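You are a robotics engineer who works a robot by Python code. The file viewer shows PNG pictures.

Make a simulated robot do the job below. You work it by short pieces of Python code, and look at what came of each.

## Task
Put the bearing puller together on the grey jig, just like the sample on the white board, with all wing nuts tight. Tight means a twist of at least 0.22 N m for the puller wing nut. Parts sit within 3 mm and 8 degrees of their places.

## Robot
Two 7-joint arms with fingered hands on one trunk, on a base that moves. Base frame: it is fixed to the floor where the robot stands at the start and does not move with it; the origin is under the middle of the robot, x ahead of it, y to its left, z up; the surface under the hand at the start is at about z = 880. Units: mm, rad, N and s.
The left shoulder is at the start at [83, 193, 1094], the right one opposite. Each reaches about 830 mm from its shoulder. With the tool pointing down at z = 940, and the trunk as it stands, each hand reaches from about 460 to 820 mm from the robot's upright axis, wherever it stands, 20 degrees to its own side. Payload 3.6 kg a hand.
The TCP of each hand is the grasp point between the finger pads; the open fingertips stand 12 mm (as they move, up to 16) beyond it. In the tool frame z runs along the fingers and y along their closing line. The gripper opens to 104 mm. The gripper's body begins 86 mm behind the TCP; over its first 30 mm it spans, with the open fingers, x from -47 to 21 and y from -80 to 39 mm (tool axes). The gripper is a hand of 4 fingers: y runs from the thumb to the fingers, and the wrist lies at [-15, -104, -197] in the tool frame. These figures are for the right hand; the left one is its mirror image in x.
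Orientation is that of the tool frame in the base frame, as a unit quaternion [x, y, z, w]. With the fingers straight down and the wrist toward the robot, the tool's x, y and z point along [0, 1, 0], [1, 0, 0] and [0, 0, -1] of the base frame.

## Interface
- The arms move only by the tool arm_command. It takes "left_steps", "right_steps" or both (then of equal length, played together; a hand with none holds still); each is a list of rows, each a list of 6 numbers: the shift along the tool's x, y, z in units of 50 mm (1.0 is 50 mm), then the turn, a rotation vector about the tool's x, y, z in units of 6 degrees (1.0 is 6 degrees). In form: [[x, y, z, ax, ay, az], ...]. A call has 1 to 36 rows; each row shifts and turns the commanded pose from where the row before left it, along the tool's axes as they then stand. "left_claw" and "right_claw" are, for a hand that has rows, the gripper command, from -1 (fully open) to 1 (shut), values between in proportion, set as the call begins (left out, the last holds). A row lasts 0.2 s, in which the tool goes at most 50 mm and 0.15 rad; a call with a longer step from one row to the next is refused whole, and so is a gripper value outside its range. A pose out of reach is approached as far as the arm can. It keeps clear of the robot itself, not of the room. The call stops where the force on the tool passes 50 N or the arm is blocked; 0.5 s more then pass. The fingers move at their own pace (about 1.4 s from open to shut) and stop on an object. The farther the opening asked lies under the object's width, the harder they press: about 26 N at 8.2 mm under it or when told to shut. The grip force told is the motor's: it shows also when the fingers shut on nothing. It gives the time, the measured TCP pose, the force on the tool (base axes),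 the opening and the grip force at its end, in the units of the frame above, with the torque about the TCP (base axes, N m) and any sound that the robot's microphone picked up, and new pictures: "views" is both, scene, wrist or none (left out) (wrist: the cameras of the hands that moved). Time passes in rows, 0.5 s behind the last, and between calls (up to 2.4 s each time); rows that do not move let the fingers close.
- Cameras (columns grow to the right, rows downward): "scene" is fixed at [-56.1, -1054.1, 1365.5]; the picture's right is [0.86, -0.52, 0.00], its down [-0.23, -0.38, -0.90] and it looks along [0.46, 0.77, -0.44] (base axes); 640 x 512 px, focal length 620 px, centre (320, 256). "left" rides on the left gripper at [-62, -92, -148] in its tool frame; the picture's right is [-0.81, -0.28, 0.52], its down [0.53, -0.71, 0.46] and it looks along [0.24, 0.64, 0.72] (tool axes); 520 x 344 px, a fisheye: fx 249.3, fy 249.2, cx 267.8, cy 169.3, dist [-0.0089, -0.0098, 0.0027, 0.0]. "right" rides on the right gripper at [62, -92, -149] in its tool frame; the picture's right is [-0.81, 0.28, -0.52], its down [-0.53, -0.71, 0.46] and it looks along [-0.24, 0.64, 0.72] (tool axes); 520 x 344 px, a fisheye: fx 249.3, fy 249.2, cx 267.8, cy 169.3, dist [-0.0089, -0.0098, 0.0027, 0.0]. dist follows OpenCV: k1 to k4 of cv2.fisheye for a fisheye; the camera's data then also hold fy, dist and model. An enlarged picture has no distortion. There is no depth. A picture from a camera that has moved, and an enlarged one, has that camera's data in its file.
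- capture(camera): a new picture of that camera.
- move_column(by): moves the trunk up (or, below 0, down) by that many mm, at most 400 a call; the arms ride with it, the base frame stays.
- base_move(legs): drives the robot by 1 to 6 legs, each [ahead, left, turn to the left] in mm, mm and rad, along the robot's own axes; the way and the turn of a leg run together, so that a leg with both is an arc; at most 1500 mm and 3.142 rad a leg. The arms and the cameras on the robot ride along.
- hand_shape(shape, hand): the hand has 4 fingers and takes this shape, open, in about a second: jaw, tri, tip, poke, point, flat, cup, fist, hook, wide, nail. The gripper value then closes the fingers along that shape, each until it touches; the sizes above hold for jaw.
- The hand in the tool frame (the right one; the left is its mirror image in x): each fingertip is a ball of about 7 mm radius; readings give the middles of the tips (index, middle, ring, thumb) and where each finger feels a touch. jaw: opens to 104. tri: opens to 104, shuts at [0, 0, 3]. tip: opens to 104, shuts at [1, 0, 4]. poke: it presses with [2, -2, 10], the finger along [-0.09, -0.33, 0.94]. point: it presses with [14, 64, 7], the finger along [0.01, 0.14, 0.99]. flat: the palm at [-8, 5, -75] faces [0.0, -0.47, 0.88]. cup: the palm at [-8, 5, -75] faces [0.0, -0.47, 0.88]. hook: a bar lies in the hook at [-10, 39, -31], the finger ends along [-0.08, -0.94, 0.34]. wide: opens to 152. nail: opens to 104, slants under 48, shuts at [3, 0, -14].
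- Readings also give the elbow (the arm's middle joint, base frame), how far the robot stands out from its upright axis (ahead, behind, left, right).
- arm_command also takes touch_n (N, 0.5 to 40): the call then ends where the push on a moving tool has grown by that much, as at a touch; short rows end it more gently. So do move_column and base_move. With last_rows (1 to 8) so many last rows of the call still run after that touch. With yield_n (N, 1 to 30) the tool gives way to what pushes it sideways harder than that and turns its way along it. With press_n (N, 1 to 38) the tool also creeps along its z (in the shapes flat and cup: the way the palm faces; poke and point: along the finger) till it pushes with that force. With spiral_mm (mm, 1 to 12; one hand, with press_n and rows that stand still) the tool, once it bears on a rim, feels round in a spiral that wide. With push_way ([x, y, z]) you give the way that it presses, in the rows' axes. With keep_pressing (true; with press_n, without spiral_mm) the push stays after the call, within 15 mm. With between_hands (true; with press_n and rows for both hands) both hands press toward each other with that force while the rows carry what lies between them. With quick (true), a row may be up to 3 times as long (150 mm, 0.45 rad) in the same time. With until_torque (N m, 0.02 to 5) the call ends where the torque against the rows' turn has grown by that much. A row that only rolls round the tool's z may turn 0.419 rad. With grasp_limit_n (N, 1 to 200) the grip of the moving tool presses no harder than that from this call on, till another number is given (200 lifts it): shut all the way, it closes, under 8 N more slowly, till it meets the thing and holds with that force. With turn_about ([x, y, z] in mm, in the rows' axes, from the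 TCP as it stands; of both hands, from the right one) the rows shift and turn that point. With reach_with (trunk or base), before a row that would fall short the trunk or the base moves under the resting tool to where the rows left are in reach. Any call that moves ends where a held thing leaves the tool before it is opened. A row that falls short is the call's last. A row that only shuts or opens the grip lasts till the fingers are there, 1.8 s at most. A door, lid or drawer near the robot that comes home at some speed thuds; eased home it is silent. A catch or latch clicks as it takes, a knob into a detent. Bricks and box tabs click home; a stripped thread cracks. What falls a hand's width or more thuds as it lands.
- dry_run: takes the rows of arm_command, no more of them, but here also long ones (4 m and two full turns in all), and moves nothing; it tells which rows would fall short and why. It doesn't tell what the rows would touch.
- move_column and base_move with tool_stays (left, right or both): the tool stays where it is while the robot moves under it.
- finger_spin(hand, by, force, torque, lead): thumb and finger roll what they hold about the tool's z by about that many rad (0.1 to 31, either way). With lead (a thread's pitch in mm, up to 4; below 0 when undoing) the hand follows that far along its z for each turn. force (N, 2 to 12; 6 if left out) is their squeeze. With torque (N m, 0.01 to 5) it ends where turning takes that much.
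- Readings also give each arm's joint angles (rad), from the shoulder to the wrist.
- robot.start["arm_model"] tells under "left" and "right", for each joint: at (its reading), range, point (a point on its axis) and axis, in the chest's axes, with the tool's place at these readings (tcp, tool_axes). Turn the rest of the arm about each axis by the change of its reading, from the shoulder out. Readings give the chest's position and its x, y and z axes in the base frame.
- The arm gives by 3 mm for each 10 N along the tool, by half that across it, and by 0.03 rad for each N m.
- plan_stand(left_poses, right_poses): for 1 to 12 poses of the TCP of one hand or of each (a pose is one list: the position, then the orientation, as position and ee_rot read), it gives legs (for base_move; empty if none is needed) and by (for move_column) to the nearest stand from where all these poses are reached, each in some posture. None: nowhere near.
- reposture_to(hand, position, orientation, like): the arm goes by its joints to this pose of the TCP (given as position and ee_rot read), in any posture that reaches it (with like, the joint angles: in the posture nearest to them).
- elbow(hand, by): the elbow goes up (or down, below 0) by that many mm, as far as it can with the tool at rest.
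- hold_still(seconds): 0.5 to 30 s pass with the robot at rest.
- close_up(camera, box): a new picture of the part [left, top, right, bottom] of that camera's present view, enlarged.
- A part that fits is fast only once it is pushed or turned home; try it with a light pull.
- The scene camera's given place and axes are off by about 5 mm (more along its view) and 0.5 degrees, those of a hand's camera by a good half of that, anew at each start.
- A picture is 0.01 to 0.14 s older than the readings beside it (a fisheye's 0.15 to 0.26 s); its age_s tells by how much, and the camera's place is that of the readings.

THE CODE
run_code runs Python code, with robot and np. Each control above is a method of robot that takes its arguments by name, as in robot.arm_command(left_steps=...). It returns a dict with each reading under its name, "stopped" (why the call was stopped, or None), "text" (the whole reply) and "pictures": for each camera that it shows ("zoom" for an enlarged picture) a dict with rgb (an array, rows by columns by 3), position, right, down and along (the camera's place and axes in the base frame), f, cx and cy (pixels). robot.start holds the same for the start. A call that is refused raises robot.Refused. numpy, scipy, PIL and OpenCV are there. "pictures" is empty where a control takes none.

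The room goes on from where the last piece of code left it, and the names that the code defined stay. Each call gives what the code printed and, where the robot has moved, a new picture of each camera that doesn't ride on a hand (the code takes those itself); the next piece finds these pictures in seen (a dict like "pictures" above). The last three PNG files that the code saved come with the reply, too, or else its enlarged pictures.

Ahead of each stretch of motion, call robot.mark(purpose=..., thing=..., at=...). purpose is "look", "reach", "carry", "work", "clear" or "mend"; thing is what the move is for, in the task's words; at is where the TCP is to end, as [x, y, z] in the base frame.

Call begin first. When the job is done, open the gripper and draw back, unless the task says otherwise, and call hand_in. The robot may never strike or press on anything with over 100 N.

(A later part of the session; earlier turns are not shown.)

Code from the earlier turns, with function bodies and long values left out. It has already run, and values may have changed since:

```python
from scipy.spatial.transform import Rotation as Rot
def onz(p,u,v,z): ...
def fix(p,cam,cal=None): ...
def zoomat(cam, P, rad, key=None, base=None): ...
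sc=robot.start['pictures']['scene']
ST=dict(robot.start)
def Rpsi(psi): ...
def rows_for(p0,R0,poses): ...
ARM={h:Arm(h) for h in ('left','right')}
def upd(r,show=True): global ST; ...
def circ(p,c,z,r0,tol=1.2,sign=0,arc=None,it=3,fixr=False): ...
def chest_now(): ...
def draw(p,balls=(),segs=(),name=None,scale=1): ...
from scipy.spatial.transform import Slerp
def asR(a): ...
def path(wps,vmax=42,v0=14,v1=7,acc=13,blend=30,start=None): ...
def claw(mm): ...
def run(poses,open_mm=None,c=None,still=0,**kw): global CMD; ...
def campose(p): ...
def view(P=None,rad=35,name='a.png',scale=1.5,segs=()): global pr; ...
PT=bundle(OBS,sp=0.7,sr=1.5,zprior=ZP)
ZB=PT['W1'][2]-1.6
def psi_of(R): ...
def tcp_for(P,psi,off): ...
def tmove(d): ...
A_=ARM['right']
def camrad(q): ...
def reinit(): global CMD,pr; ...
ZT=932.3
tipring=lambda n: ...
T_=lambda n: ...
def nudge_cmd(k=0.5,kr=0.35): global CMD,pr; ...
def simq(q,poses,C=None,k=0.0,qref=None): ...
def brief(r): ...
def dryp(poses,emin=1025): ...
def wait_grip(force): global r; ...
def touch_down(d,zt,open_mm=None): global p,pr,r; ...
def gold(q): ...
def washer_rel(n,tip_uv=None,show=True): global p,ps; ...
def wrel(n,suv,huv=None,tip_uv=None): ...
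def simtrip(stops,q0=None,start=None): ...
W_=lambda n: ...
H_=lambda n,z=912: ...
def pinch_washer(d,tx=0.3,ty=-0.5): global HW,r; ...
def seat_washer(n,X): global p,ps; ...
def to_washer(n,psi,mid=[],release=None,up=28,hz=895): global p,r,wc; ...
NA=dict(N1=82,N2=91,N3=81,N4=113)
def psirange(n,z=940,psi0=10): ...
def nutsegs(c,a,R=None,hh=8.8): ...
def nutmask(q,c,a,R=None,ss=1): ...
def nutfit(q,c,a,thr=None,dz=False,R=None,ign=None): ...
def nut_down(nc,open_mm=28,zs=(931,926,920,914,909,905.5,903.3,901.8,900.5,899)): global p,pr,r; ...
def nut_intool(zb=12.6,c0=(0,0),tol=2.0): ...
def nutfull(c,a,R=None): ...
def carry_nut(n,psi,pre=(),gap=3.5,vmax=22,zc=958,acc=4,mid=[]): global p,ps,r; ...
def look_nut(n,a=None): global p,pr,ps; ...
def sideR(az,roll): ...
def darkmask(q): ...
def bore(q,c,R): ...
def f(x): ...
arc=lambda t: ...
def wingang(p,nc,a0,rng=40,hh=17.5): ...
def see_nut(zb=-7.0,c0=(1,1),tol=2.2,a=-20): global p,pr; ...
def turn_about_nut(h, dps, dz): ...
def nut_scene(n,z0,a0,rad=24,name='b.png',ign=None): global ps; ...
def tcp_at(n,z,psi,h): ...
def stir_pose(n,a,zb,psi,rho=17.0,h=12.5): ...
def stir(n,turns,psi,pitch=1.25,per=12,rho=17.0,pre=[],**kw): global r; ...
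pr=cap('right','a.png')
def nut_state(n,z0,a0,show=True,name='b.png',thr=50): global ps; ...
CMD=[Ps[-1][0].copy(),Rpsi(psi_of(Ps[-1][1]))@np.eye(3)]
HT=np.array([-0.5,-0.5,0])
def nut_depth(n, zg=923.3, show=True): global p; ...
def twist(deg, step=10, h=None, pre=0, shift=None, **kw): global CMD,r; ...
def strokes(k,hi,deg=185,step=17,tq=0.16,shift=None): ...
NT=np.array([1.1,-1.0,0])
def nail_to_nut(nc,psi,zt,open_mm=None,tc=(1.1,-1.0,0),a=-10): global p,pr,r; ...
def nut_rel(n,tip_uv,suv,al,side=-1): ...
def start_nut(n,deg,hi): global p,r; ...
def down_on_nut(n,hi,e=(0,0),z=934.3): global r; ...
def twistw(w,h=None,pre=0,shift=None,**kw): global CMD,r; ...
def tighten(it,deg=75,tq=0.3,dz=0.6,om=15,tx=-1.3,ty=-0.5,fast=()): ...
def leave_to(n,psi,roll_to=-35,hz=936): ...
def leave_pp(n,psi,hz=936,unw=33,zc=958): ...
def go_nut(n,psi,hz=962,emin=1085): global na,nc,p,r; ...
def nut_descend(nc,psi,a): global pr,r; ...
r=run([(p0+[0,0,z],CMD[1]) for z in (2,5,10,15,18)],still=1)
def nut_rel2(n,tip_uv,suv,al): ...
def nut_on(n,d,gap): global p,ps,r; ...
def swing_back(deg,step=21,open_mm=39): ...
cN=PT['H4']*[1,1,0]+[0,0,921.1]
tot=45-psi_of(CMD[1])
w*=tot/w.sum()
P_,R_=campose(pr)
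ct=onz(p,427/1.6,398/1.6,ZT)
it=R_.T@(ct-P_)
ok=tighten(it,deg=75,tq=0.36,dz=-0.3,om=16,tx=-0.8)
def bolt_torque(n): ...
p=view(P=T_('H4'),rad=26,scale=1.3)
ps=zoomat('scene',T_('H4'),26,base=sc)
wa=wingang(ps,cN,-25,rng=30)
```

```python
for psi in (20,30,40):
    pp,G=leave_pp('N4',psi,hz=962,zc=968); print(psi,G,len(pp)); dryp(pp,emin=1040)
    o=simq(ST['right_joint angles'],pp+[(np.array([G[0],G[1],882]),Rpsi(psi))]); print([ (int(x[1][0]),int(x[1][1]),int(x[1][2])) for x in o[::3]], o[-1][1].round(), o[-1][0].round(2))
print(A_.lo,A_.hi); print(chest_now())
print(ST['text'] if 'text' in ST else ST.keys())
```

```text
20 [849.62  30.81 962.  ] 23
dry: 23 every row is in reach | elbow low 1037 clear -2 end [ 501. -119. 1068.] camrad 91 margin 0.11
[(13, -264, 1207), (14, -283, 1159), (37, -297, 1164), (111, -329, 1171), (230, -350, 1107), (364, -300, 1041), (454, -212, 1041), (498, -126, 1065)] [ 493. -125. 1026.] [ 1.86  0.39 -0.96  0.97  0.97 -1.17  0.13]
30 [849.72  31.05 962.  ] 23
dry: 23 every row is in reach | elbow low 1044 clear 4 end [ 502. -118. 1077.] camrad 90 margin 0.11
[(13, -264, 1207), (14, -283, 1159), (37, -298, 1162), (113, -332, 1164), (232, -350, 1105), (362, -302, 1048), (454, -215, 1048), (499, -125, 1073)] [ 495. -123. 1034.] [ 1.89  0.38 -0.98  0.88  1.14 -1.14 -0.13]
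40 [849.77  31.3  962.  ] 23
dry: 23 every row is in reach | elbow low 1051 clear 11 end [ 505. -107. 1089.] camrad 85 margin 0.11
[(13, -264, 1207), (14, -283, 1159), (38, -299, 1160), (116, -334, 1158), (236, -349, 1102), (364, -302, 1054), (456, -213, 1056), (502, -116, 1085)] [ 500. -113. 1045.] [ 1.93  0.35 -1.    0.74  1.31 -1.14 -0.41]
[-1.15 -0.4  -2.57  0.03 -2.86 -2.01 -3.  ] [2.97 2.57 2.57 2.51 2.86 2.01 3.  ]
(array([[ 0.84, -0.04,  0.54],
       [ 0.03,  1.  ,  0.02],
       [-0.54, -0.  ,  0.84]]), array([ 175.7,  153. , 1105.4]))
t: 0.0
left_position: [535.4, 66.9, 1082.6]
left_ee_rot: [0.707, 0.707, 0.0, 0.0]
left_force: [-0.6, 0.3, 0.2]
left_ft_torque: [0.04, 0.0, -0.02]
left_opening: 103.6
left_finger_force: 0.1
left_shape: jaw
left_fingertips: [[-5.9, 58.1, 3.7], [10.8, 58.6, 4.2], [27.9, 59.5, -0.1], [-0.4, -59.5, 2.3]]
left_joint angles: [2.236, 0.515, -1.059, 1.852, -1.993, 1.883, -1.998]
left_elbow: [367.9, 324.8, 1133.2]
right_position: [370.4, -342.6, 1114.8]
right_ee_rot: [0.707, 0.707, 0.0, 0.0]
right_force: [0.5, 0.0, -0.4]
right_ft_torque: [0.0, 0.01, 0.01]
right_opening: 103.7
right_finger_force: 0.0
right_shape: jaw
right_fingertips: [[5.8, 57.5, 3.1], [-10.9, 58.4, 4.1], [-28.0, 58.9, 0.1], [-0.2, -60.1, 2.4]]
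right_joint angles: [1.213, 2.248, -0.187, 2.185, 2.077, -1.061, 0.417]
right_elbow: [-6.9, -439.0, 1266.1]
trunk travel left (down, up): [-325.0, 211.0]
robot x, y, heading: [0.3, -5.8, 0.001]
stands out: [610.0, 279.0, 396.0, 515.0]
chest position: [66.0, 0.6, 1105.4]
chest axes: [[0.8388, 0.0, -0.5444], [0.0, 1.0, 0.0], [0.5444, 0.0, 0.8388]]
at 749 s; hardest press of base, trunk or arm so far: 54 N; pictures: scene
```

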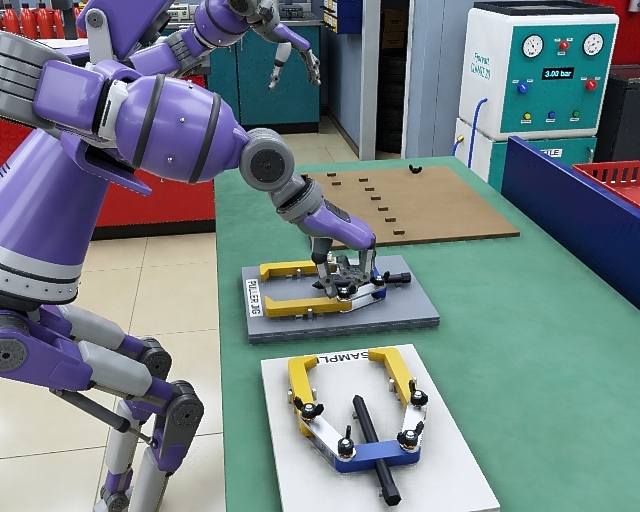

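```python
C0,c0_=chest_now(); print(ST['robot x, y, heading'],ST['stands out'],ST['trunk travel left (down, up)'], ST['left_position'])
def fam2(P,R,c):
    o_=ARM['right'].solve(P,asR(R),C0,c,phis=np.radians(np.arange(-180,180,8)))
    return sorted([x for x in o_ if x[1][5]<0 and x[2][2]>940 and x[0]>-0.02 and x[1][2]<0.3 and x[1][0]>0.5],key=lambda x:x[2][2])
for d in ((0,0),(0,40),(0,60),(0,80),(-20,60)):
    c=c0_+[d[0],d[1],0]; print('shift',d)
    for psi in (65,45,0,-50,-90,-125):
        f=fam2(tcp_at('H1',934,psi,HT),psi,c)
        print('  ',psi,[(int(x[2][2]),round(x[0],2),int(camrad(x[1])),round(x[1][3],2)) for x in f[::2]][:9])
    f=fam2(np.array([849.7,31,883]),30,c); print('   N4',[(int(x[2][2]),round(x[0],2),int(camrad(x[1]))) for x in f[::2]][:9])
```

```text
1), 77, np.float64(2.48)), (1178, np.float64(0.04), 65, np.float64(2.48)), (1248, np.float64(0.04), 53, np.float64(2.48)), (1308, np.float64(0.04), 43, np.float64(2.48))]
   -125 [(1178, np.float64(0.02), 88, np.float64(2.27)), (1244, np.float64(0.25), 82, np.float64(2.27)), (1300, np.float64(0.24), 73, np.float64(2.27))]
   N4 [(985, np.float64(0.45), 80), (987, np.float64(0.5), 82), (991, np.float64(0.56), 85), (1003, np.float64(0.66), 88), (1023, np.float64(0.75), 90), (1047, np.float64(0.81), 91), (1074, np.float64(0.85), 91), (1102, np.float64(0.78), 90), (1129, np.float64(0.52), 90)]
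shift (0, 40)
   65 [(1015, np.float64(0.09), 25, np.float64(1.7)), (1069, np.float64(0.36), 39, np.float64(1.7)), (1126, np.float64(0.54), 53, np.float64(1.7)), (1182, np.float64(0.35), 66, np.float64(1.7)), (1232, np.float64(0.11), 76, np.float64(1.7))]
   45 [(982, np.float64(-0.02), 46, np.float64(1.83)), (1036, np.float64(0.39), 55, np.float64(1.83)), (1095, np.float64(0.46), 64, np.float64(1.83)), (1156, np.float64(0.42), 73, np.float64(1.83)), (1214, np.float64(0.26), 79, np.float64(1.83)), (1325, np.float64(0.08), 90, np.float64(1.83))]
   0 [(971, np.float64(0.11), 88, np.float64(2.17)), (1033, np.float64(0.28), 90, np.float64(2.17)), (1101, np.float64(0.26), 91, np.float64(2.17)), (1170, np.float64(0.22), 91, np.float64(2.17)), (1235, np.float64(0.15), 90, np.float64(2.17)), (1290, np.float64(0.08), 89, np.float64(2.17))]
   -50 [(989, np.float64(0.09), 81, np.float64(2.42)), (1059, np.float64(0.09), 68, np.float64(2.42)), (1133, np.float64(0.09), 52, np.float64(2.42)), (1205, np.float64(0.09), 37, np.float64(2.42)), (1271, np.float64(0.09), 33, np.float64(2.42)), (1325, np.float64(0.01), 44, np.float64(2.42))]
   -90 [(1087, np.float64(0.03), 73, np.float64(2.38)), (1161, np.float64(0.13), 60, np.float64(2.38)), (1231, np.float64(0.13), 45, np.float64(2.38)), (1292, np.float64(0.13), 33, np.float64(2.38)), (1339, np.float64(0.04), 32, np.float64(2.38))]
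   -125 [(1163, np.float64(0.0), 85, np.float64(2.17)), (1228, np.float64(0.26), 78, np.float64(2.17)), (1285, np.float64(0.3), 69, np.float64(2.17)), (1329, np.float64(0.09), 58, np.float64(2.17))]
   N4 [(987, np.float64(0.49), 76), (988, np.float64(0.55), 79), (991, np.float64(0.6), 82), (1002, np.float64(0.69), 86), (1020, np.float64(0.79), 89), (1043, np.float64(0.84), 91), (1070, np.float64(0.84), 91), (1098, np.float64(0.8), 91), (1124, np.float64(0.56), 91)]
shift (0, 60)
   65 [(1016, np.float64(0.05), 20, np.float64(1.61)), (1066, np.float64(0.31), 35, np.float64(1.61)), (1121, np.float64(0.48), 50, np.float64(1.61)), (1174, np.float64(0.36), 63, np.float64(1.61)), (1223, np.float64(0.13), 73, np.float64(1.61))]
   45 [(1008, np.float64(0.15), 45, np.float64(1.75)), (1063, np.float64(0.49), 55, np.float64(1.75)), (1121, np.float64(0.47), 65, np.float64(1.75)), (1178, np.float64(0.39), 73, np.float64(1.75)), (1231, np.float64(0.12), 80, np.float64(1.75))]
   0 [(971, np.float64(0.1), 86, np.float64(2.09)), (1030, np.float64(0.3), 89, np.float64(2.09)), (1096, np.float64(0.28), 91, np.float64(2.09)), (1164, np.float64(0.24), 91, np.float64(2.09)), (1227, np.float64(0.18), 90, np.float64(2.09)), (1282, np.float64(0.11), 90, np.float64(2.09))]
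   -50 [(985, np.float64(0.15), 83, np.float64(2.36)), (1053, np.float64(0.16), 71, np.float64(2.36)), (1126, np.float64(0.16), 56, np.float64(2.36)), (1198, np.float64(0.16), 43, np.float64(2.36)), (1264, np.float64(0.15), 38, np.float64(2.36)), (1318, np.float64(0.03), 47, np.float64(2.36))]
   -90 [(1080, np.float64(0.05), 72, np.float64(2.32)), (1153, np.float64(0.19), 57, np.float64(2.32)), (1222, np.float64(0.19), 41, np.float64(2.32)), (1284, np.float64(0.19), 28, np.float64(2.32)), (1332, np.float64(0.07), 28, np.float64(2.32))]
   -125 [(1155, np.float64(0.0), 83, np.float64(2.12)), (1221, np.float64(0.25), 76, np.float64(2.12)), (1277, np.float64(0.33), 66, np.float64(2.12)), (1322, np.float64(0.13), 55, np.float64(2.12))]
   N4 [(989, np.float64(0.51), 75), (990, np.float64(0.46), 72), (997, np.float64(0.64), 83), (1011, np.float64(0.73), 87), (1031, np.float64(0.82), 89), (1055, np.float64(0.82), 91), (1081, np.float64(0.82), 91), (1108, np.float64(0.74), 91), (1134, np.float64(0.43), 91)]
shift (0, 80)
   65 [(1018, np.float64(0.0), 15, np.float64(1.52)), (1065, np.float64(0.26), 32, np.float64(1.52)), (1116, np.float64(0.43), 47, np.float64(1.52)), (1166, np.float64(0.38), 60, np.float64(1.52)), (1213, np.float64(0.15), 71, np.float64(1.52))]
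   45 [(1010, np.float64(0.12), 40, np.float64(1.65)), (1061, np.float64(0.47), 51, np.float64(1.65)), (1116, np.float64(0.5), 61, np.float64(1.65)), (1171, np.float64(0.4), 70, np.float64(1.65)), (1222, np.float64(0.14), 78, np.float64(1.65)), (1305, np.float64(0.05), 88, np.float64(1.65))]
   0 [(971, np.float64(0.08), 84, np.float64(2.01)), (1029, np.float64(0.31), 88, np.float64(2.01)), (1092, np.float64(0.3), 90, np.float64(2.01)), (1158, np.float64(0.27), 91, np.float64(2.01)), (1220, np.float64(0.21), 91, np.float64(2.01)), (1274, np.float64(0.14), 91, np.float64(2.01)), (1342, np.float64(-0.01), 91, np.float64(2.01))]
   -50 [(982, np.float64(0.13), 84, np.float64(2.29)), (1049, np.float64(0.22), 73, np.float64(2.29)), (1120, np.float64(0.22), 60, np.float64(2.29)), (1191, np.float64(0.22), 48, np.float64(2.29)), (1256, np.float64(0.17), 43, np.float64(2.29)), (1310, np.float64(0.06), 50, np.float64(2.29))]
   -90 [(1074, np.float64(0.08), 70, np.float64(2.27)), (1145, np.float64(0.25), 55, np.float64(2.27)), (1214, np.float64(0.25), 38, np.float64(2.27)), (1276, np.float64(0.25), 23, np.float64(2.27)), (1325, np.float64(0.1), 24, np.float64(2.27))]
   -125 [(1148, np.float64(0.01), 82, np.float64(2.07)), (1213, np.float64(0.25), 74, np.float64(2.07)), (1270, np.float64(0.35), 63, np.float64(2.07)), (1314, np.float64(0.16), 52, np.float64(2.07))]
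   N4 [(993, np.float64(0.54), 73), (994, np.float64(0.48), 70), (999, np.float64(0.64), 81), (1012, np.float64(0.72), 85), (1031, np.float64(0.8), 88), (1054, np.float64(0.8), 90), (1079, np.float64(0.8), 91), (1106, np.float64(0.76), 91), (1130, np.float64(0.45), 91)]
shift (-20, 60)
   65 [(1020, np.float64(-0.02), 22, np.float64(1.57)), (1069, np.float64(0.33), 37, np.float64(1.57)), (1122, np.float64(0.5), 51, np.float64(1.57)), (1174, np.float64(0.35), 63, np.float64(1.57)), (1222, np.float64(0.12), 73, np.float64(1.57))]
   45 [(1013, np.float64(0.11), 47, np.float64(1.71)), (1066, np.float64(0.53), 57, np.float64(1.71)), (1123, np.float64(0.52), 66, np.float64(1.71)), (1180, np.float64(0.38), 74, np.float64(1.71)), (1231, np.float64(0.11), 80, np.float64(1.71))]
   0 [(976, np.float64(0.07), 87, np.float64(2.06)), (1036, np.float64(0.36), 90, np.float64(2.06)), (1101, np.float64(0.34), 91, np.float64(2.06)), (1168, np.float64(0.3), 91, np.float64(2.06)), (1231, np.float64(0.23), 90, np.float64(2.06)), (1284, np.float64(0.14), 90, np.float64(2.06)), (1339, np.float64(0.01), 90, np.float64(2.06))]
   -50 [(991, np.float64(0.12), 81, np.float64(2.32)), (1059, np.float64(0.19), 69, np.float64(2.32)), (1132, np.float64(0.19), 53, np.float64(2.32)), (1203, np.float64(0.19), 40, np.float64(2.32)), (1267, np.float64(0.19), 36, np.float64(2.32)), (1319, np.float64(0.06), 46, np.float64(2.32))]
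   -90 [(1084, np.float64(0.06), 71, np.float64(2.27)), (1156, np.float64(0.24), 58, np.float64(2.27)), (1224, np.float64(0.24), 42, np.float64(2.27)), (1284, np.float64(0.24), 29, np.float64(2.27)), (1331, np.float64(0.08), 28, np.float64(2.27))]
   -125 [(1156, np.float64(0.0), 83, np.float64(2.06)), (1220, np.float64(0.25), 76, np.float64(2.06)), (1275, np.float64(0.34), 66, np.float64(2.06))]
   N4 [(1025, np.float64(0.51), 77), (1027, np.float64(0.47), 75), (1029, np.float64(0.57), 82), (1037, np.float64(0.57), 85), (1049, np.float64(0.57), 88), (1064, np.float64(0.57), 89), (1081, np.float64(0.57), 90), (1098, np.float64(0.57), 91), (1114, np.float64(0.5), 91)]
at 749 s; hardest press of base, trunk or arm so far: 54 N; pictures: none, as the robot has not moved
```

```python
print(ST['robot x, y, heading'],ST['stands out'],ST['trunk travel left (down, up)'], ST['left_position'])
s_=fix(robot.capture(camera='scene')['pictures']['scene'],'scene')
for uv in ((216,180),(219,260),(222,380),(226,505),(300,163),(440,157)): print(uv,onz(s_,*uv,880).round())
l_=robot.capture(camera='left')['pictures']['left']
from PIL import Image
Image.fromarray(l_['rgb']).resize((1040,688)).save('a.png')
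```

```text
[111.0, 147.6, 0.037] [610.0, 279.0, 395.0, 621.0] [-325.0, 211.0] [641.9, 236.5, 1081.5]
(216, 180) [440. 260. 880.]
(219, 260) [ 285. -133.  880.]
(222, 380) [ 159. -448.  880.]
(226, 505) [  86. -632.  880.]
(300, 163) [670. 269. 880.]
(440, 157) [1003.  123.  880.]
at 749 s; hardest press of base, trunk or arm so far: 54 N; pictures: a.png
```

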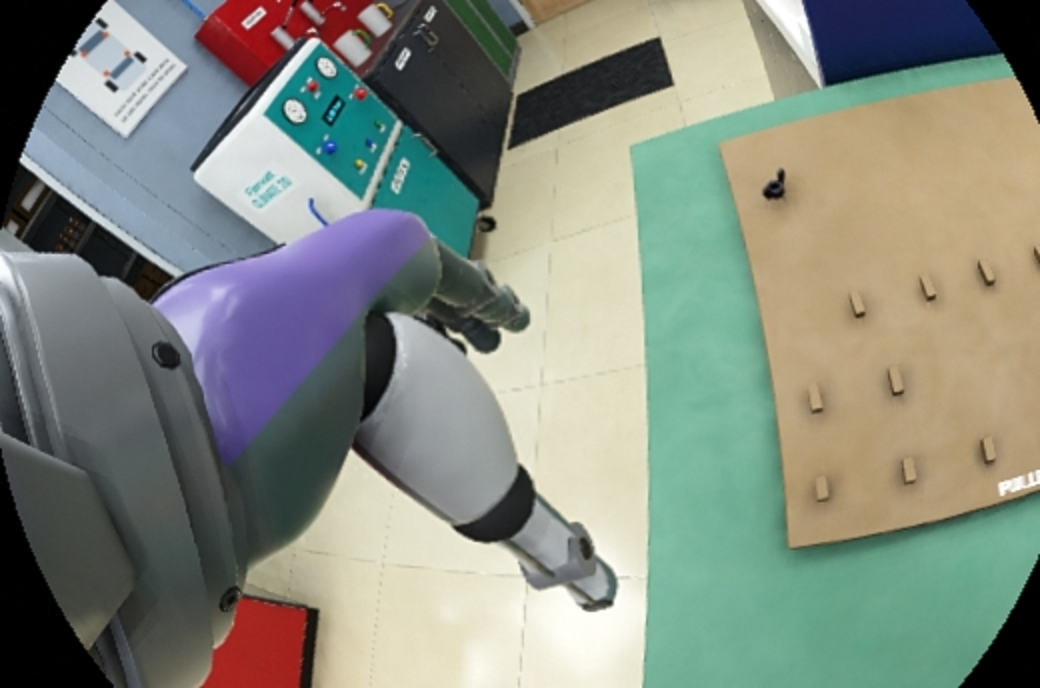

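```python
p0=CMD[0].copy(); ps0=psi_of(CMD[1])
pp=[(p0+[0,0,z],Rpsi(ps0+a)) for z,a in ((0,7),(0.5,15),(4,22),(13,28),(27,34))]+[(p0+[8,6,42],Rpsi(ps0+41)),(p0+[18,14,50],Rpsi(ps0+47)),(p0+[22,17,52],Rpsi(ps0+50))]
if dryp(pp,emin=1040):
    robot.mark(purpose='clear',thing='wing nut',at=pp[-1][0].tolist()); r=run(pp,open_mm=41)
    if not r['stopped']:
        robot.mark(purpose='reach',thing='wing nut',at=[849.7,31.0,883.6])
        r=robot.base_move(legs=[[0,70,0]]); upd(r,False); brief(r); print(ST['robot x, y, heading'],ST['chest position']); reinit()
        G=tcp_for(PT['N4'],30,NT); G[2]=962
        pp=path([(np.append((CMD[0]+0.75*(G-CMD[0]))[:2],985),30),(G,30)],v0=14,v1=6); dryp(pp,emin=1040)
        o=simq(ST['right_joint angles'],pp+[(np.array([G[0],G[1],882]),Rpsi(30))]); print([ (int(x[1][0]),int(x[1][1]),int(x[1][2])) for x in o[::2]], o[-1][1].round())
        nut_state('H4',921.3,-27)
```

```text
dry: 8 every row is in reach | elbow low 1147 clear 172 end [  50. -309. 1148.] camrad 73 margin 0.11
t 751.1 pos [ 388.1 -392.3  985.4] psi 25.32 err [-1.2  -2.28 -0.22] [ 0.6 -2.8 -6.1] F [-0.4, -0.7, -0.1] T [0.03, 0.0, 0.02] open 41.5 grip 0.0 elbow z 1149.4 stop None
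  tips [-0.5, 27.9, 4.2] [-0.1, -29.9, 2.8] q [1.881, 2.225, -1.227, 1.74, 2.251, -1.251, -0.911]
t 752.7 pos [ 385.5 -321.7  985.3] psi 25.07 err [-3.8  68.32 -0.32] [  0.6  -2.8 -10.6] F [-1.0, -1.0, 0.1] T [-0.03, 0.02, 0.02] open 41.5 grip 0.0 elbow z 1148.1 stop None
  tips [-0.5, 27.9, 4.2] [-0.1, -29.9, 2.8] q [1.881, 2.227, -1.227, 1.742, 2.25, -1.25, -0.909]
[109.0, 219.0, 0.033] [174.1, 222.8, 1105.3]
reinit [ 385.5 -321.7  985.3] [ 385.32 -323.01  985.56] 25.105935596693456 [-0.  0. -1.]
dry: 17 every row is in reach | elbow low 1061 clear 21 end [ 491.  -79. 1083.] camrad 88 margin 0.35
[(51, -241, 1149), (83, -255, 1151), (140, -273, 1144), (215, -281, 1113), (300, -264, 1076), (375, -224, 1062), (435, -170, 1063), (478, -107, 1074), (491, -78, 1082)] [ 484.  -84. 1041.]
H4 side -0.05 base z 921.26 wings -25.9
at 753 s; hardest press of base, trunk or arm so far: 54 N; pictures: scene, b.png
```

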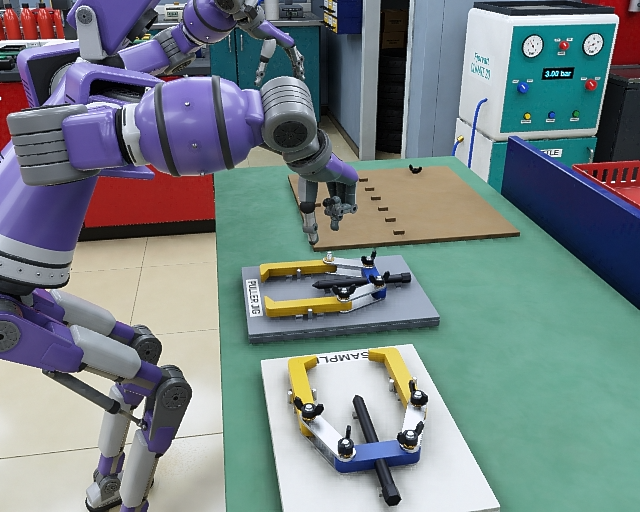

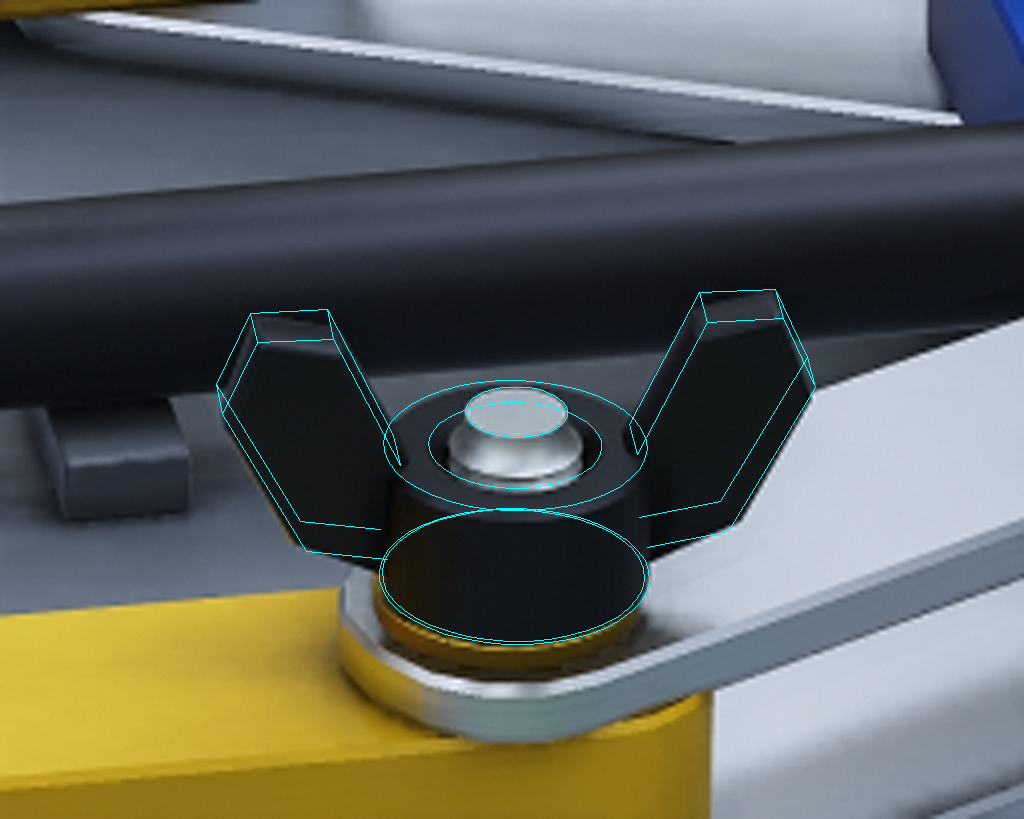

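```python
n='N4'; psi=30
robot.mark(purpose='reach',thing='wing nut',at=[float(G[0]),float(G[1]),883.6]); r=run(pp)
if not r['stopped']:
    r=robot.hand_shape(shape='nail',hand='right'); upd(r,False)
    low=simq(ST['right_joint angles'],[(np.array([G[0],G[1],882]),Rpsi(psi))])[-1][1][2]; print('elbow at the pick would be',low, ST['right_elbow'])
    nudge_cmd(0.8)
    p=zoomat('right',PT[n]+[0,0,9],26,base=pr); nc,na=nutfit(p,PT[n],NA[n]); c2,e2=circ(p,nc,ZB+8.8,5.15,tol=1.0,fixr=True); nc=np.array([c2[0],c2[1],ZB]); print(nc,na,e2)
    p=zoomat('right',PT[n]+[-15,-8,4],55,base=pr); R1=Rpsi(psi); th=[nc+R1@[x,y,0]+[0,0,7] for x,y in ((9,-14),(9,-47),(-9,-47),(-9,-14),(9,-14))]
    draw(p,(),nutsegs(nc,na)+[th],name='a.png',scale=1.8)
```

```text
t 756.6 pos [850.5  31.4 960.3] psi 29.84 err [ 0.78  0.35 -1.7 ] [-0.7  2.7 -2.8] F [0.8, 0.2, 0.7] T [-0.01, 0.01, 0.02] open 41.5 grip 0.1 elbow z 1081.5 stop None
  tips [-0.5, 27.9, 4.2] [-0.1, -29.9, 2.8] q [2.051, 0.457, -0.96, 0.775, 1.257, -1.267, -0.276]
elbow at the pick would be 1040.0931794274761 [489.8, -74.8, 1081.5]
[848.55  31.26 890.86] 112.09046729015405 0.023104664302066702
at 757 s; hardest press of base, trunk or arm so far: 54 N; pictures: scene, a.png
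```

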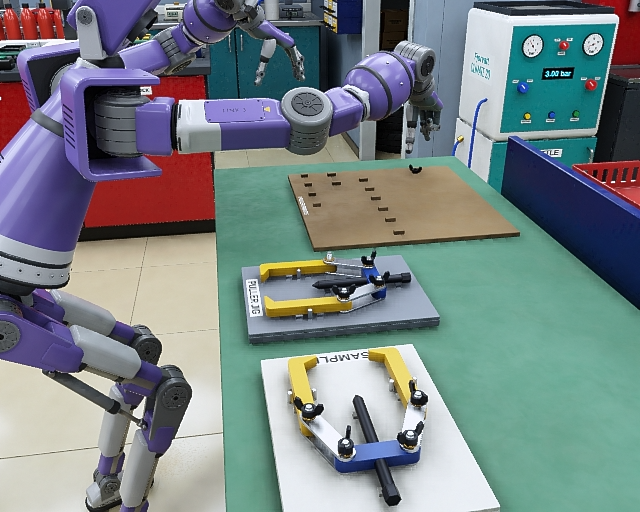

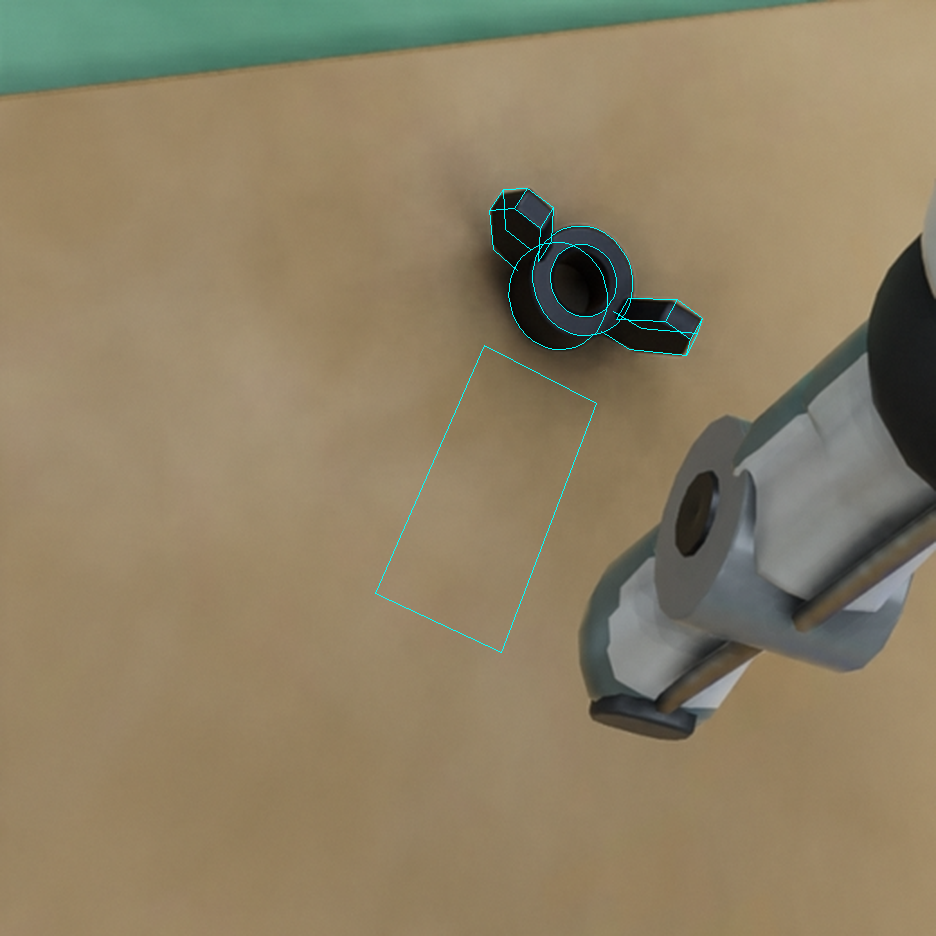

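```python
Gp=np.array([G[0],G[1],883.6]); q0=ST['right_joint angles']
def plan_h1(q0,psi1,hi):
    Rg=Rpsi(psi1); Pt=tcp_for(T_('H1')+[0,0,4.5],Rg,[1.2,-1,-6.8])
    pp=[(Gp,Rpsi(30)),(Gp+[0,0,12],Rpsi(30))]; pp+=path([(Gp+[-9,-7,58.4],30),(np.array([Pt[0],Pt[1],948]),Rg),(Pt,Rg)],vmax=29,v0=7,v1=3,acc=4.5,blend=25,start=pp[-1])
    k=len(pp); pp+=[(Pt-[0,0,11],Rpsi(a)) for a in np.linspace(psi1,psi1-120,10)]; k2=len(pp)
    pp+=[(tcp_at('H1',934,a,HT),Rpsi(a)) for a in np.linspace(psi1-120,hi,12)]; k3=len(pp)
    pp+=[(tcp_at('H1',934,a,HT),Rpsi(a)) for a in np.linspace(hi,hi-185,13)]
    o=simq(q0,pp); mg=lambda a,b:min(min((x[0]-A_.lo).min(),(A_.hi-x[0]).min()) for x in o[a:b])
    print(psi1,hi,'rows',k-2,'carry low',int(min(x[1][2] for x in o[2:k])),[tuple(x[1].round().astype(int).tolist()) for x in o[2:k:5]],'at H1',o[k-1][1].round(),'camrad',int(camrad(o[k-1][0])),'| start low',int(min(x[1][2] for x in o[k:k2])),'m %.2f'%mg(k,k2),'| hi elbow',o[k3-1][1].round(),'camrad',int(camrad(o[k3-1][0])),'stroke m %.2f'%mg(k3,len(o)),[int(camrad(x[0])) for x in o[k3:]])
for psi1 in (30,10): plan_h1(q0,psi1,58)
```

```text
30 58 rows 27 carry low 1042 [(484, -83, 1049), (448, -150, 1049), (340, -244, 1050), (204, -281, 1121), (98, -258, 1166), (65, -245, 1162)] at H1 [  65. -246. 1162.] camrad 81 | start low 1159 m -0.50 | hi elbow [ 106. -266. 1140.] camrad 58 stroke m -0.61 [58, 70, 82, 90, 90, 82, 80, 83, 83, 82, 76, 67, 52]
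10 58 rows 27 carry low 1043 [(484, -83, 1049), (447, -151, 1048), (336, -246, 1052), (194, -281, 1126), (78, -249, 1171), (40, -232, 1164)] at H1 [  40. -232. 1164.] camrad 90 | start low 1161 m 0.15 | hi elbow [ 105. -268. 1122.] camrad 54 stroke m 0.12 [54, 67, 80, 89, 90, 81, 65, 41, 13, 16, 41, 61, 75]
at 757 s; hardest press of base, trunk or arm so far: 54 N; pictures: none, as the robot has not moved
```

```python
def seq_h1(psi1,hi,deg=120,st=185):
    Rg=Rpsi(psi1); Pt=tcp_for(T_('H1')+[0,0,4.5],Rg,[1.2,-1,-6.8])
    pp=[(Gp,Rpsi(30)),(Gp+[0,0,60],Rpsi(30)),(np.array([Pt[0],Pt[1],948]),Rg),(Pt-[0,0,11],Rg)]
    pp+=[(Pt-[0,0,11],Rpsi(a)) for a in np.linspace(psi1,psi1-deg,4)[1:]]
    pp+=[(tcp_at('H1',958,a,HT),Rpsi(a)) for a in np.linspace(psi1-deg,hi,4)]
    for k in range(2):
        pp+=[(tcp_at('H1',934,a,HT),Rpsi(a)) for a in np.linspace(hi,hi-st,6)]
        pp+=[(tcp_at('H1',934,a,HT),Rpsi(a)) for a in np.linspace(hi-st,hi,4)[1:]]
    return pp
for psi1,hi in ((30,58),(20,58),(10,58),(30,50),(20,65)):
    pp=seq_h1(psi1,hi); r_=robot.dry_run(right_steps=rows_for(CMD[0],CMD[1],pp)); print(psi1,hi,len(pp),r_['text'][:400])
for psi1 in (30,10):
    pp=seq_h1(psi1,58); 
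    full=[]; P0,R0=CMD
    for P,R in pp:
        sl=Slerp([0,1],Rot.from_matrix([R0,R])); 
        for f in np.linspace(0,1,7)[1:]: full.append((P0+f*(P-P0),sl(f).as_matrix()))
        P0,R0=P,R
    o=simq(q0,full)[5::6]
    for (P,R),x in list(zip(pp,o))[2:20]: print(psi1,int(psi_of(R)),x[0].round(2),x[1].round(),int(camrad(x[0])))
```

```text
30 58 29 every row is in reach
right fingertips at the last pose, as now bent (base frame): [[438.0, -250.0, 931.0], [412.0, -306.0, 981.0], [425.0, -317.0, 989.0], [377.0, -348.0, 932.0]]
20 58 29 every row is in reach
right fingertips at the last pose, as now bent (base frame): [[438.0, -250.0, 931.0], [413.0, -306.0, 981.0], [425.0, -317.0, 989.0], [377.0, -348.0, 932.0]]
10 58 29 every row is in reach
right fingertips at the last pose, as now bent (base frame): [[438.0, -250.0, 931.0], [413.0, -306.0, 981.0], [425.0, -317.0, 989.0], [377.0, -348.0, 932.0]]
30 50 29 every row is in reach
right fingertips at the last pose, as now bent (base frame): [[445.0, -255.0, 931.0], [412.0, -307.0, 981.0], [423.0, -320.0, 989.0], [370.0, -344.0, 932.0]]
20 65 29 every row is in reach
right fingertips at the last pose, as now bent (base frame): [[432.0, -247.0, 931.0], [413.0, -305.0, 981.0], [428.0, -315.0, 989.0], [383.0, -352.0, 932.0]]
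30 29 [ 1.71  2.19 -1.26  1.8   2.35 -1.07 -1.03] [  65. -243. 1170.] 79
30 29 [ 1.72  2.18 -1.35  1.81  2.34 -1.   -1.07] [  67. -246. 1164.] 82
30 -10 [ 1.29  2.41 -1.26  2.12  2.13 -0.37 -0.23] [  71. -203. 1260.] 86
30 -50 [ 0.38  2.78 -1.09  2.32  2.58  0.26  0.38] [ 268. -101. 1368.] 81
30 -90 [-0.02  3.06 -0.99  2.29  3.14  0.05  0.8 ] [ 384.  -12. 1341.] 80
30 -90 [ 0.08  3.13 -1.03  2.27  3.11 -0.08  0.77] [ 359.    7. 1360.] 77
30 -40 [ 0.67  2.77 -1.11  2.27  2.49  0.03  0.2 ] [ 186. -108. 1374.] 79
30 8 [ 1.52  2.35 -1.21  1.97  2.34 -0.76 -0.68] [  49. -215. 1220.] 90
30 58 [ 1.67  2.04 -1.16  1.59  2.42 -1.44 -1.44] [ 108. -263. 1158.] 56
30 58 [ 1.68  2.03 -1.24  1.6   2.42 -1.38 -1.48] [ 108. -264. 1154.] 61
30 21 [ 1.6   2.26 -1.29  1.88  2.38 -0.87 -0.94] [  59. -233. 1193.] 87
30 -16 [ 1.11  2.5  -1.2   2.16  2.29 -0.25 -0.21] [  93. -181. 1300.] 84
30 -53 [ 0.43  2.82 -1.08  2.32  2.74  0.19  0.27] [ 257.  -91. 1376.] 80
30 -90 [ 0.02  3.08 -1.01  2.29  3.24  0.    0.67] [ 374.   -5. 1349.] 79
30 -127 [-0.33  3.23 -1.12  2.07  3.51 -0.54  1.11] [ 450.   43. 1277.] 58
30 -65 [ 0.28  2.91 -1.04  2.34  2.93  0.19  0.39] [ 300.  -62. 1374.] 80
30 -3 [ 1.36  2.41 -1.25  2.07  2.28 -0.49 -0.46] [  61. -204. 1252.] 90
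30 58 [ 1.69  2.03 -1.25  1.6   2.41 -1.38 -1.47] [ 108. -264. 1152.] 60
10 10 [ 1.75  2.28 -1.29  1.96  2.14 -0.89 -0.58] [  40. -230. 1171.] 90
10 10 [ 1.76  2.27 -1.38  1.97  2.11 -0.81 -0.6 ] [  42. -232. 1165.] 90
10 -29 [ 1.26  2.43 -1.21  2.24  1.38 -0.42  0.84] [  74. -198. 1269.] 69
10 -70 [ 1.26  2.28 -1.02  2.34  1.11 -1.09  1.76] [ 102. -226. 1246.] 5
10 -110 [ 1.08  2.04 -0.73  2.19  1.33 -1.64  2.33] [ 165. -257. 1213.] 63
10 -110 [ 1.12  2.09 -0.65  2.17  1.41 -1.7   2.25] [ 155. -251. 1225.] 63
10 -54 [ 1.45  2.36 -1.05  2.31  1.27 -0.97  1.3 ] [  58. -211. 1237.] 39
10 2 [ 1.8   2.31 -1.27  2.02  1.99 -0.89 -0.33] [  30. -225. 1165.] 91
10 58 [ 1.97  1.99 -1.29  1.59  2.27 -1.54 -1.33] [ 107. -269. 1119.] 47
10 58 [ 1.97  2.   -1.37  1.6   2.28 -1.48 -1.38] [ 105. -268. 1117.] 52
10 21 [ 1.9   2.21 -1.37  1.88  2.15 -1.03 -0.78] [  48. -242. 1139.] 84
10 -16 [ 1.58  2.38 -1.27  2.16  1.73 -0.62  0.19] [  36. -211. 1212.] 84
10 -53 [ 1.42  2.34 -1.12  2.32  1.18 -0.91  1.36] [  64. -216. 1235.] 36
10 -90 [ 1.27  2.15 -0.88  2.29  1.23 -1.46  2.01] [ 123. -246. 1221.] 39
10 -127 [ 1.13  1.91 -0.65  2.07  1.42 -1.91  2.51] [ 181. -270. 1180.] 81
10 -65 [ 1.38  2.29 -1.05  2.34  1.15 -1.1   1.6 ] [  81. -225. 1233.] 18
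10 -3 [ 1.69  2.33 -1.31  2.07  1.94 -0.72 -0.22] [  33. -220. 1186.] 90
10 58 [ 1.95  2.   -1.36  1.6   2.29 -1.47 -1.39] [ 105. -268. 1120.] 53
at 757 s; hardest press of base, trunk or arm so far: 54 N; pictures: scene
```

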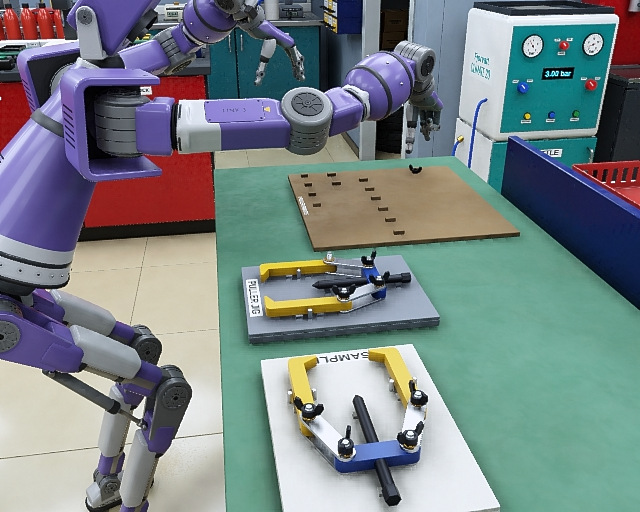

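```python
robot.mark(purpose='reach',thing='wing nut',at=[float(G[0]),float(G[1]),883.6])
h=nut_descend(nc,30,-8); print(h)
```

```text
dry: 6 every row is in reach | elbow low 1048 clear 23 end [ 485.  -82. 1048.] camrad 89 margin 0.74
t 759.3 pos [847.9  32.4 900.5] psi 29.84 err [-1.26  1.27  0.5 ] [ 0.   0.  -2.8] F [0.1, -0.6, 0.7] T [0.03, -0.02, -0.01] open 26.9 grip 0.0 elbow z 1045.3 stop None
  tips [2.1, 20.0, -14.4] [2.0, -22.1, -15.3] q [1.92, 0.489, -0.949, 0.848, 1.232, -1.175, -0.262]
second look [846.81  31.29 899.66   5.15] 0.42688546099700453 [847.02  32.42 899.66   7.6 ] 0.12141162890724244 [-0.26 -0.48  0.96]
None
at 759 s; hardest press of base, trunk or arm so far: 54 N; pictures: scene, a.png
```

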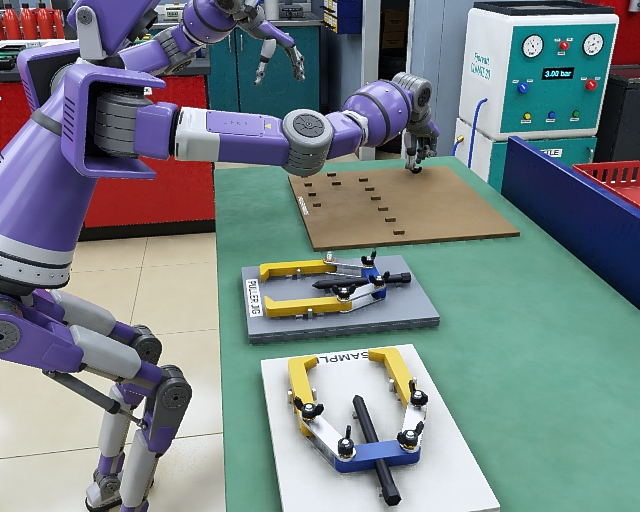

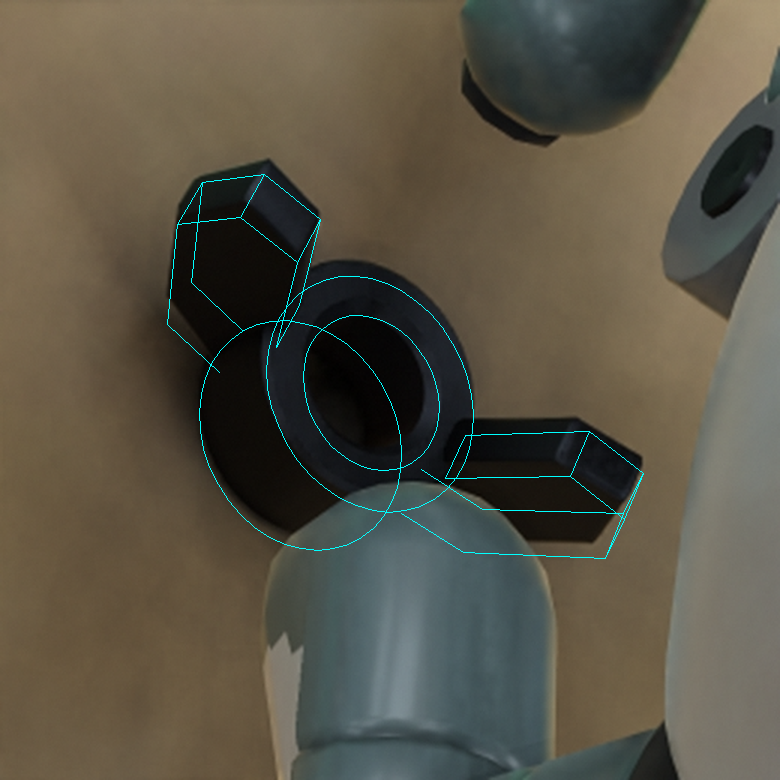

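```python
P_,R_=campose(pr); p=zoomat('right',nc+[0,0,9],24,base=pr)
nc2,na2=nutfit(p,np.array([847.5,32,ZB]),112); print(nc2,na2,P_,CMD[0])
g=dict(p); g['rgb']=(np.clip(p['rgb'].astype(np.float32)/90,0,1)**0.7*255).astype(np.uint8)
for rad in (5.15,7.55):
    c2,e2=circ(g,nc2,ZB+8.8,rad,tol=0.7,fixr=True); print(rad,c2,e2)
draw(g,(),nutsegs(nc2,na2),name='a.png',scale=1.6); draw(g,(),nutsegs(nc,na),name='b.png',scale=1.6)
```

```text
[847.19  32.06 890.86] 112.0406903979717 [847.09  31.76 900.62] [848.    31.8  900.39]
5.15 [847.58  32.1  899.66   5.15] 0.05984050690761489
7.55 [847.66  32.32 899.66   7.55] 0.17382345687402845
at 759 s; hardest press of base, trunk or arm so far: 54 N; pictures: a.png, b.png
```

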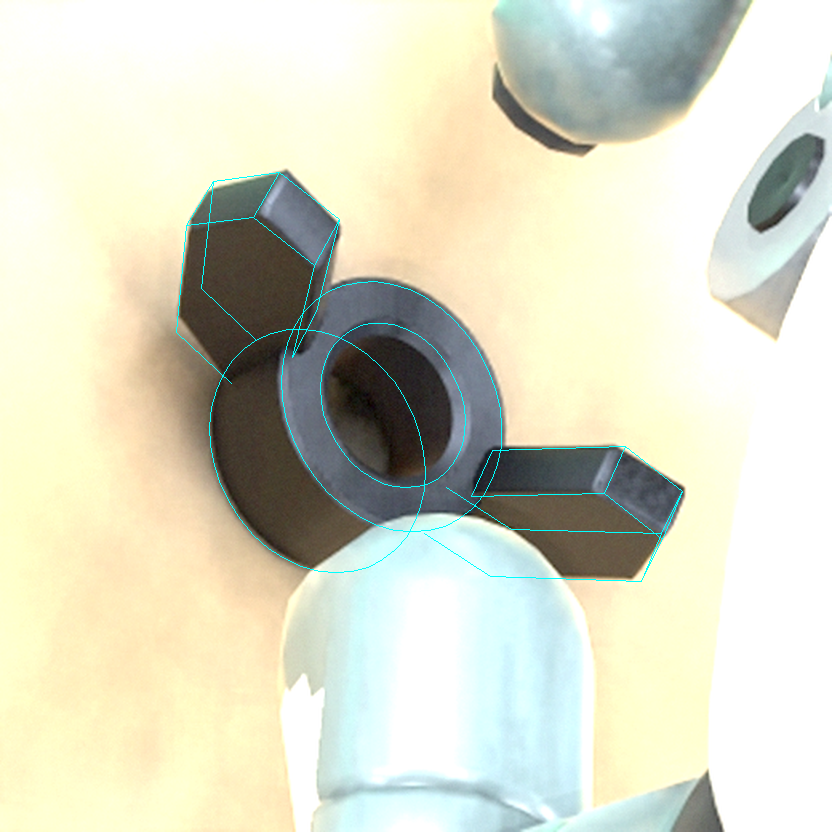

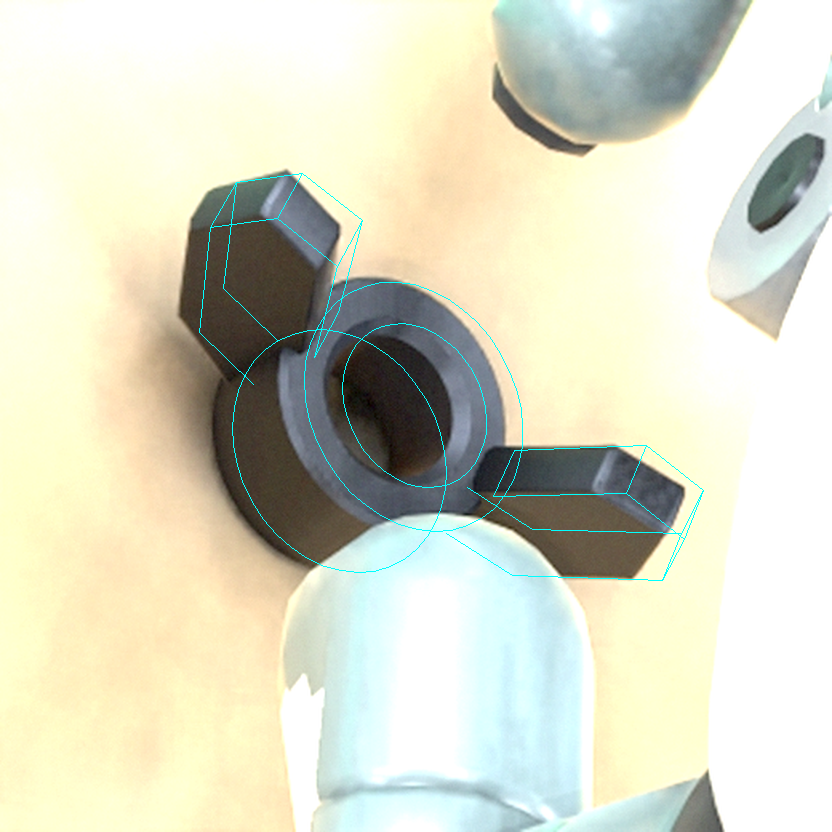

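```python
h=nail_to_nut(np.array([847.55,32.1,ZB]),30,883.6,a=-8); print(h)
```

```text
dry: 8 every row is in reach | elbow low 1037 clear 12 end [ 484.  -80. 1038.] camrad 89 margin 0.77
t 761.5 pos [850.5  31.8 883.4] psi 29.84 err [0.63 0.12 3.8 ] [-1.  -1.7 -2.8] F [0.9, -0.1, 2.3] T [0.04, -0.03, -0.04] open 26.2 grip 0.0 elbow z 1037.0 stop stopped in row 8 (right hand): the force on the tool changed by as much as was asked; the commanded pose now lies on the row's line, as far along as the tool got
  tips [2.1, 20.0, -14.4] [3.2, -20.9, -15.4] q [1.894, 0.478, -0.946, 0.826, 1.227, -1.145, -0.283]
   right_touch : [[6.5, 16.1, -7.4], None, None, None]
nut in tool 0.62 -0.78 0.06 | 0.73 -0.91 0.11
[ 0.62 -0.78 -7.  ]
at 762 s; hardest press of base, trunk or arm so far: 54 N; pictures: scene, a.png
```

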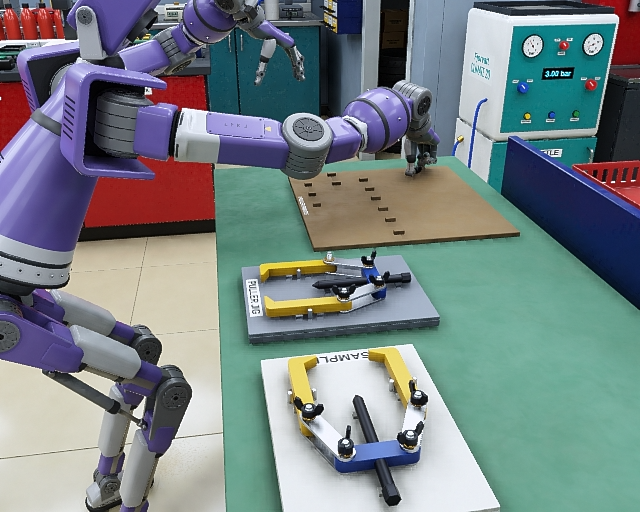

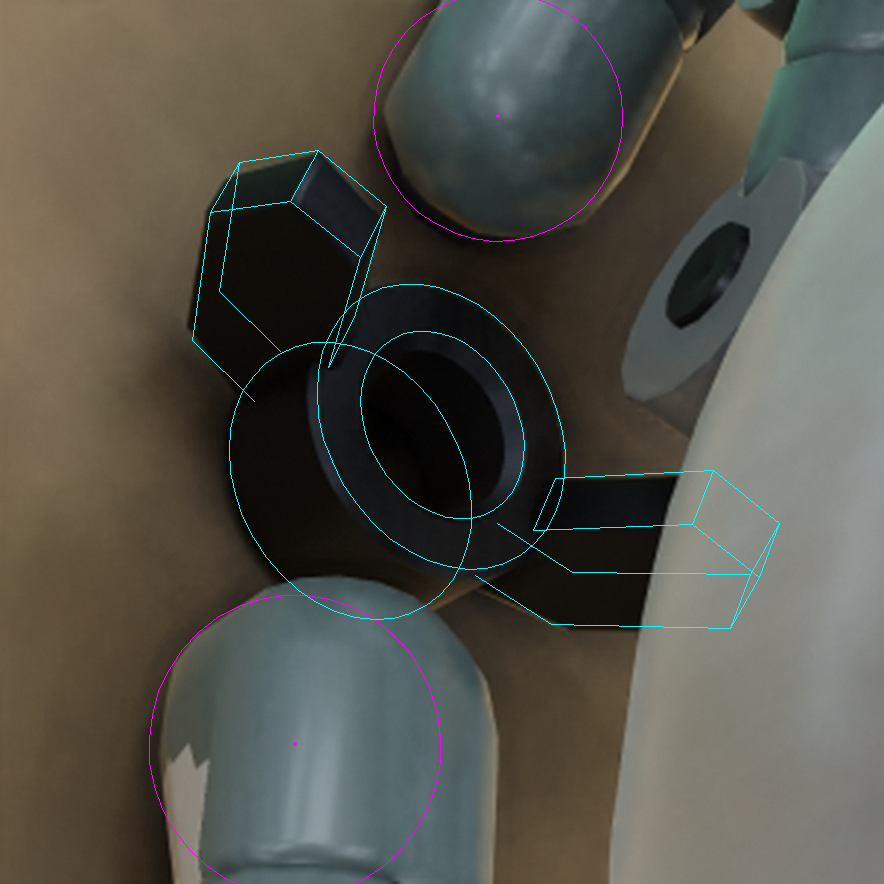

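```python
G=tmove([-0.55,0,0]); r=run([(G+[0,0,0.7],CMD[1]),(G,CMD[1])])
h=see_nut(a=-8,c0=(1.1,1.0),tol=2.0)
if 0.8<h[0]<1.7:
    wait_grip(3); h=see_nut(a=-8,c0=(1.1,1.0),tol=2.0)
print(h)
```

```text
t 762.2 pos [850.   31.6 883.6] psi 29.84 err [-0.14  0.39  0.2 ] [-1.  -1.7 -2.8] F [-0.2, 0.4, 2.6] T [0.0, 0.01, -0.02] open 25.8 grip 0.2 elbow z 1038.0 stop None
  tips [2.1, 20.0, -14.4] [3.2, -20.9, -15.4] q [1.892, 0.48, -0.946, 0.831, 1.227, -1.145, -0.281]
   right_touch : [[6.2, 15.9, -6.3], None, None, None]
nut in tool 0.87 -1.23 0.06 | 1.07 -1.36 0.18
t 763.5 pos [849.9  30.8 883.6] psi 29.84 err [-0.24 -0.41  0.2 ] [ 0.   0.  -2.8] F [0.4, 0.1, 1.1] T [0.04, -0.05, -0.02] open 12.2 grip 3.3 elbow z 1037.3 stop None
  tips [2.5, 11.9, -14.4] [2.9, -14.4, -16.3] q [1.892, 0.48, -0.946, 0.829, 1.227, -1.145, -0.281]
   right_touch : [[3.0, 9.8, -10.4], None, None, [3.0, -8.0, -14.8]]
nut in tool 2.09 -1.36 0.26 | 1.68 -0.66 0.17
[ 2.09 -1.36 -7.  ]
at 764 s; hardest press of base, trunk or arm so far: 54 N; pictures: scene, a.png
```

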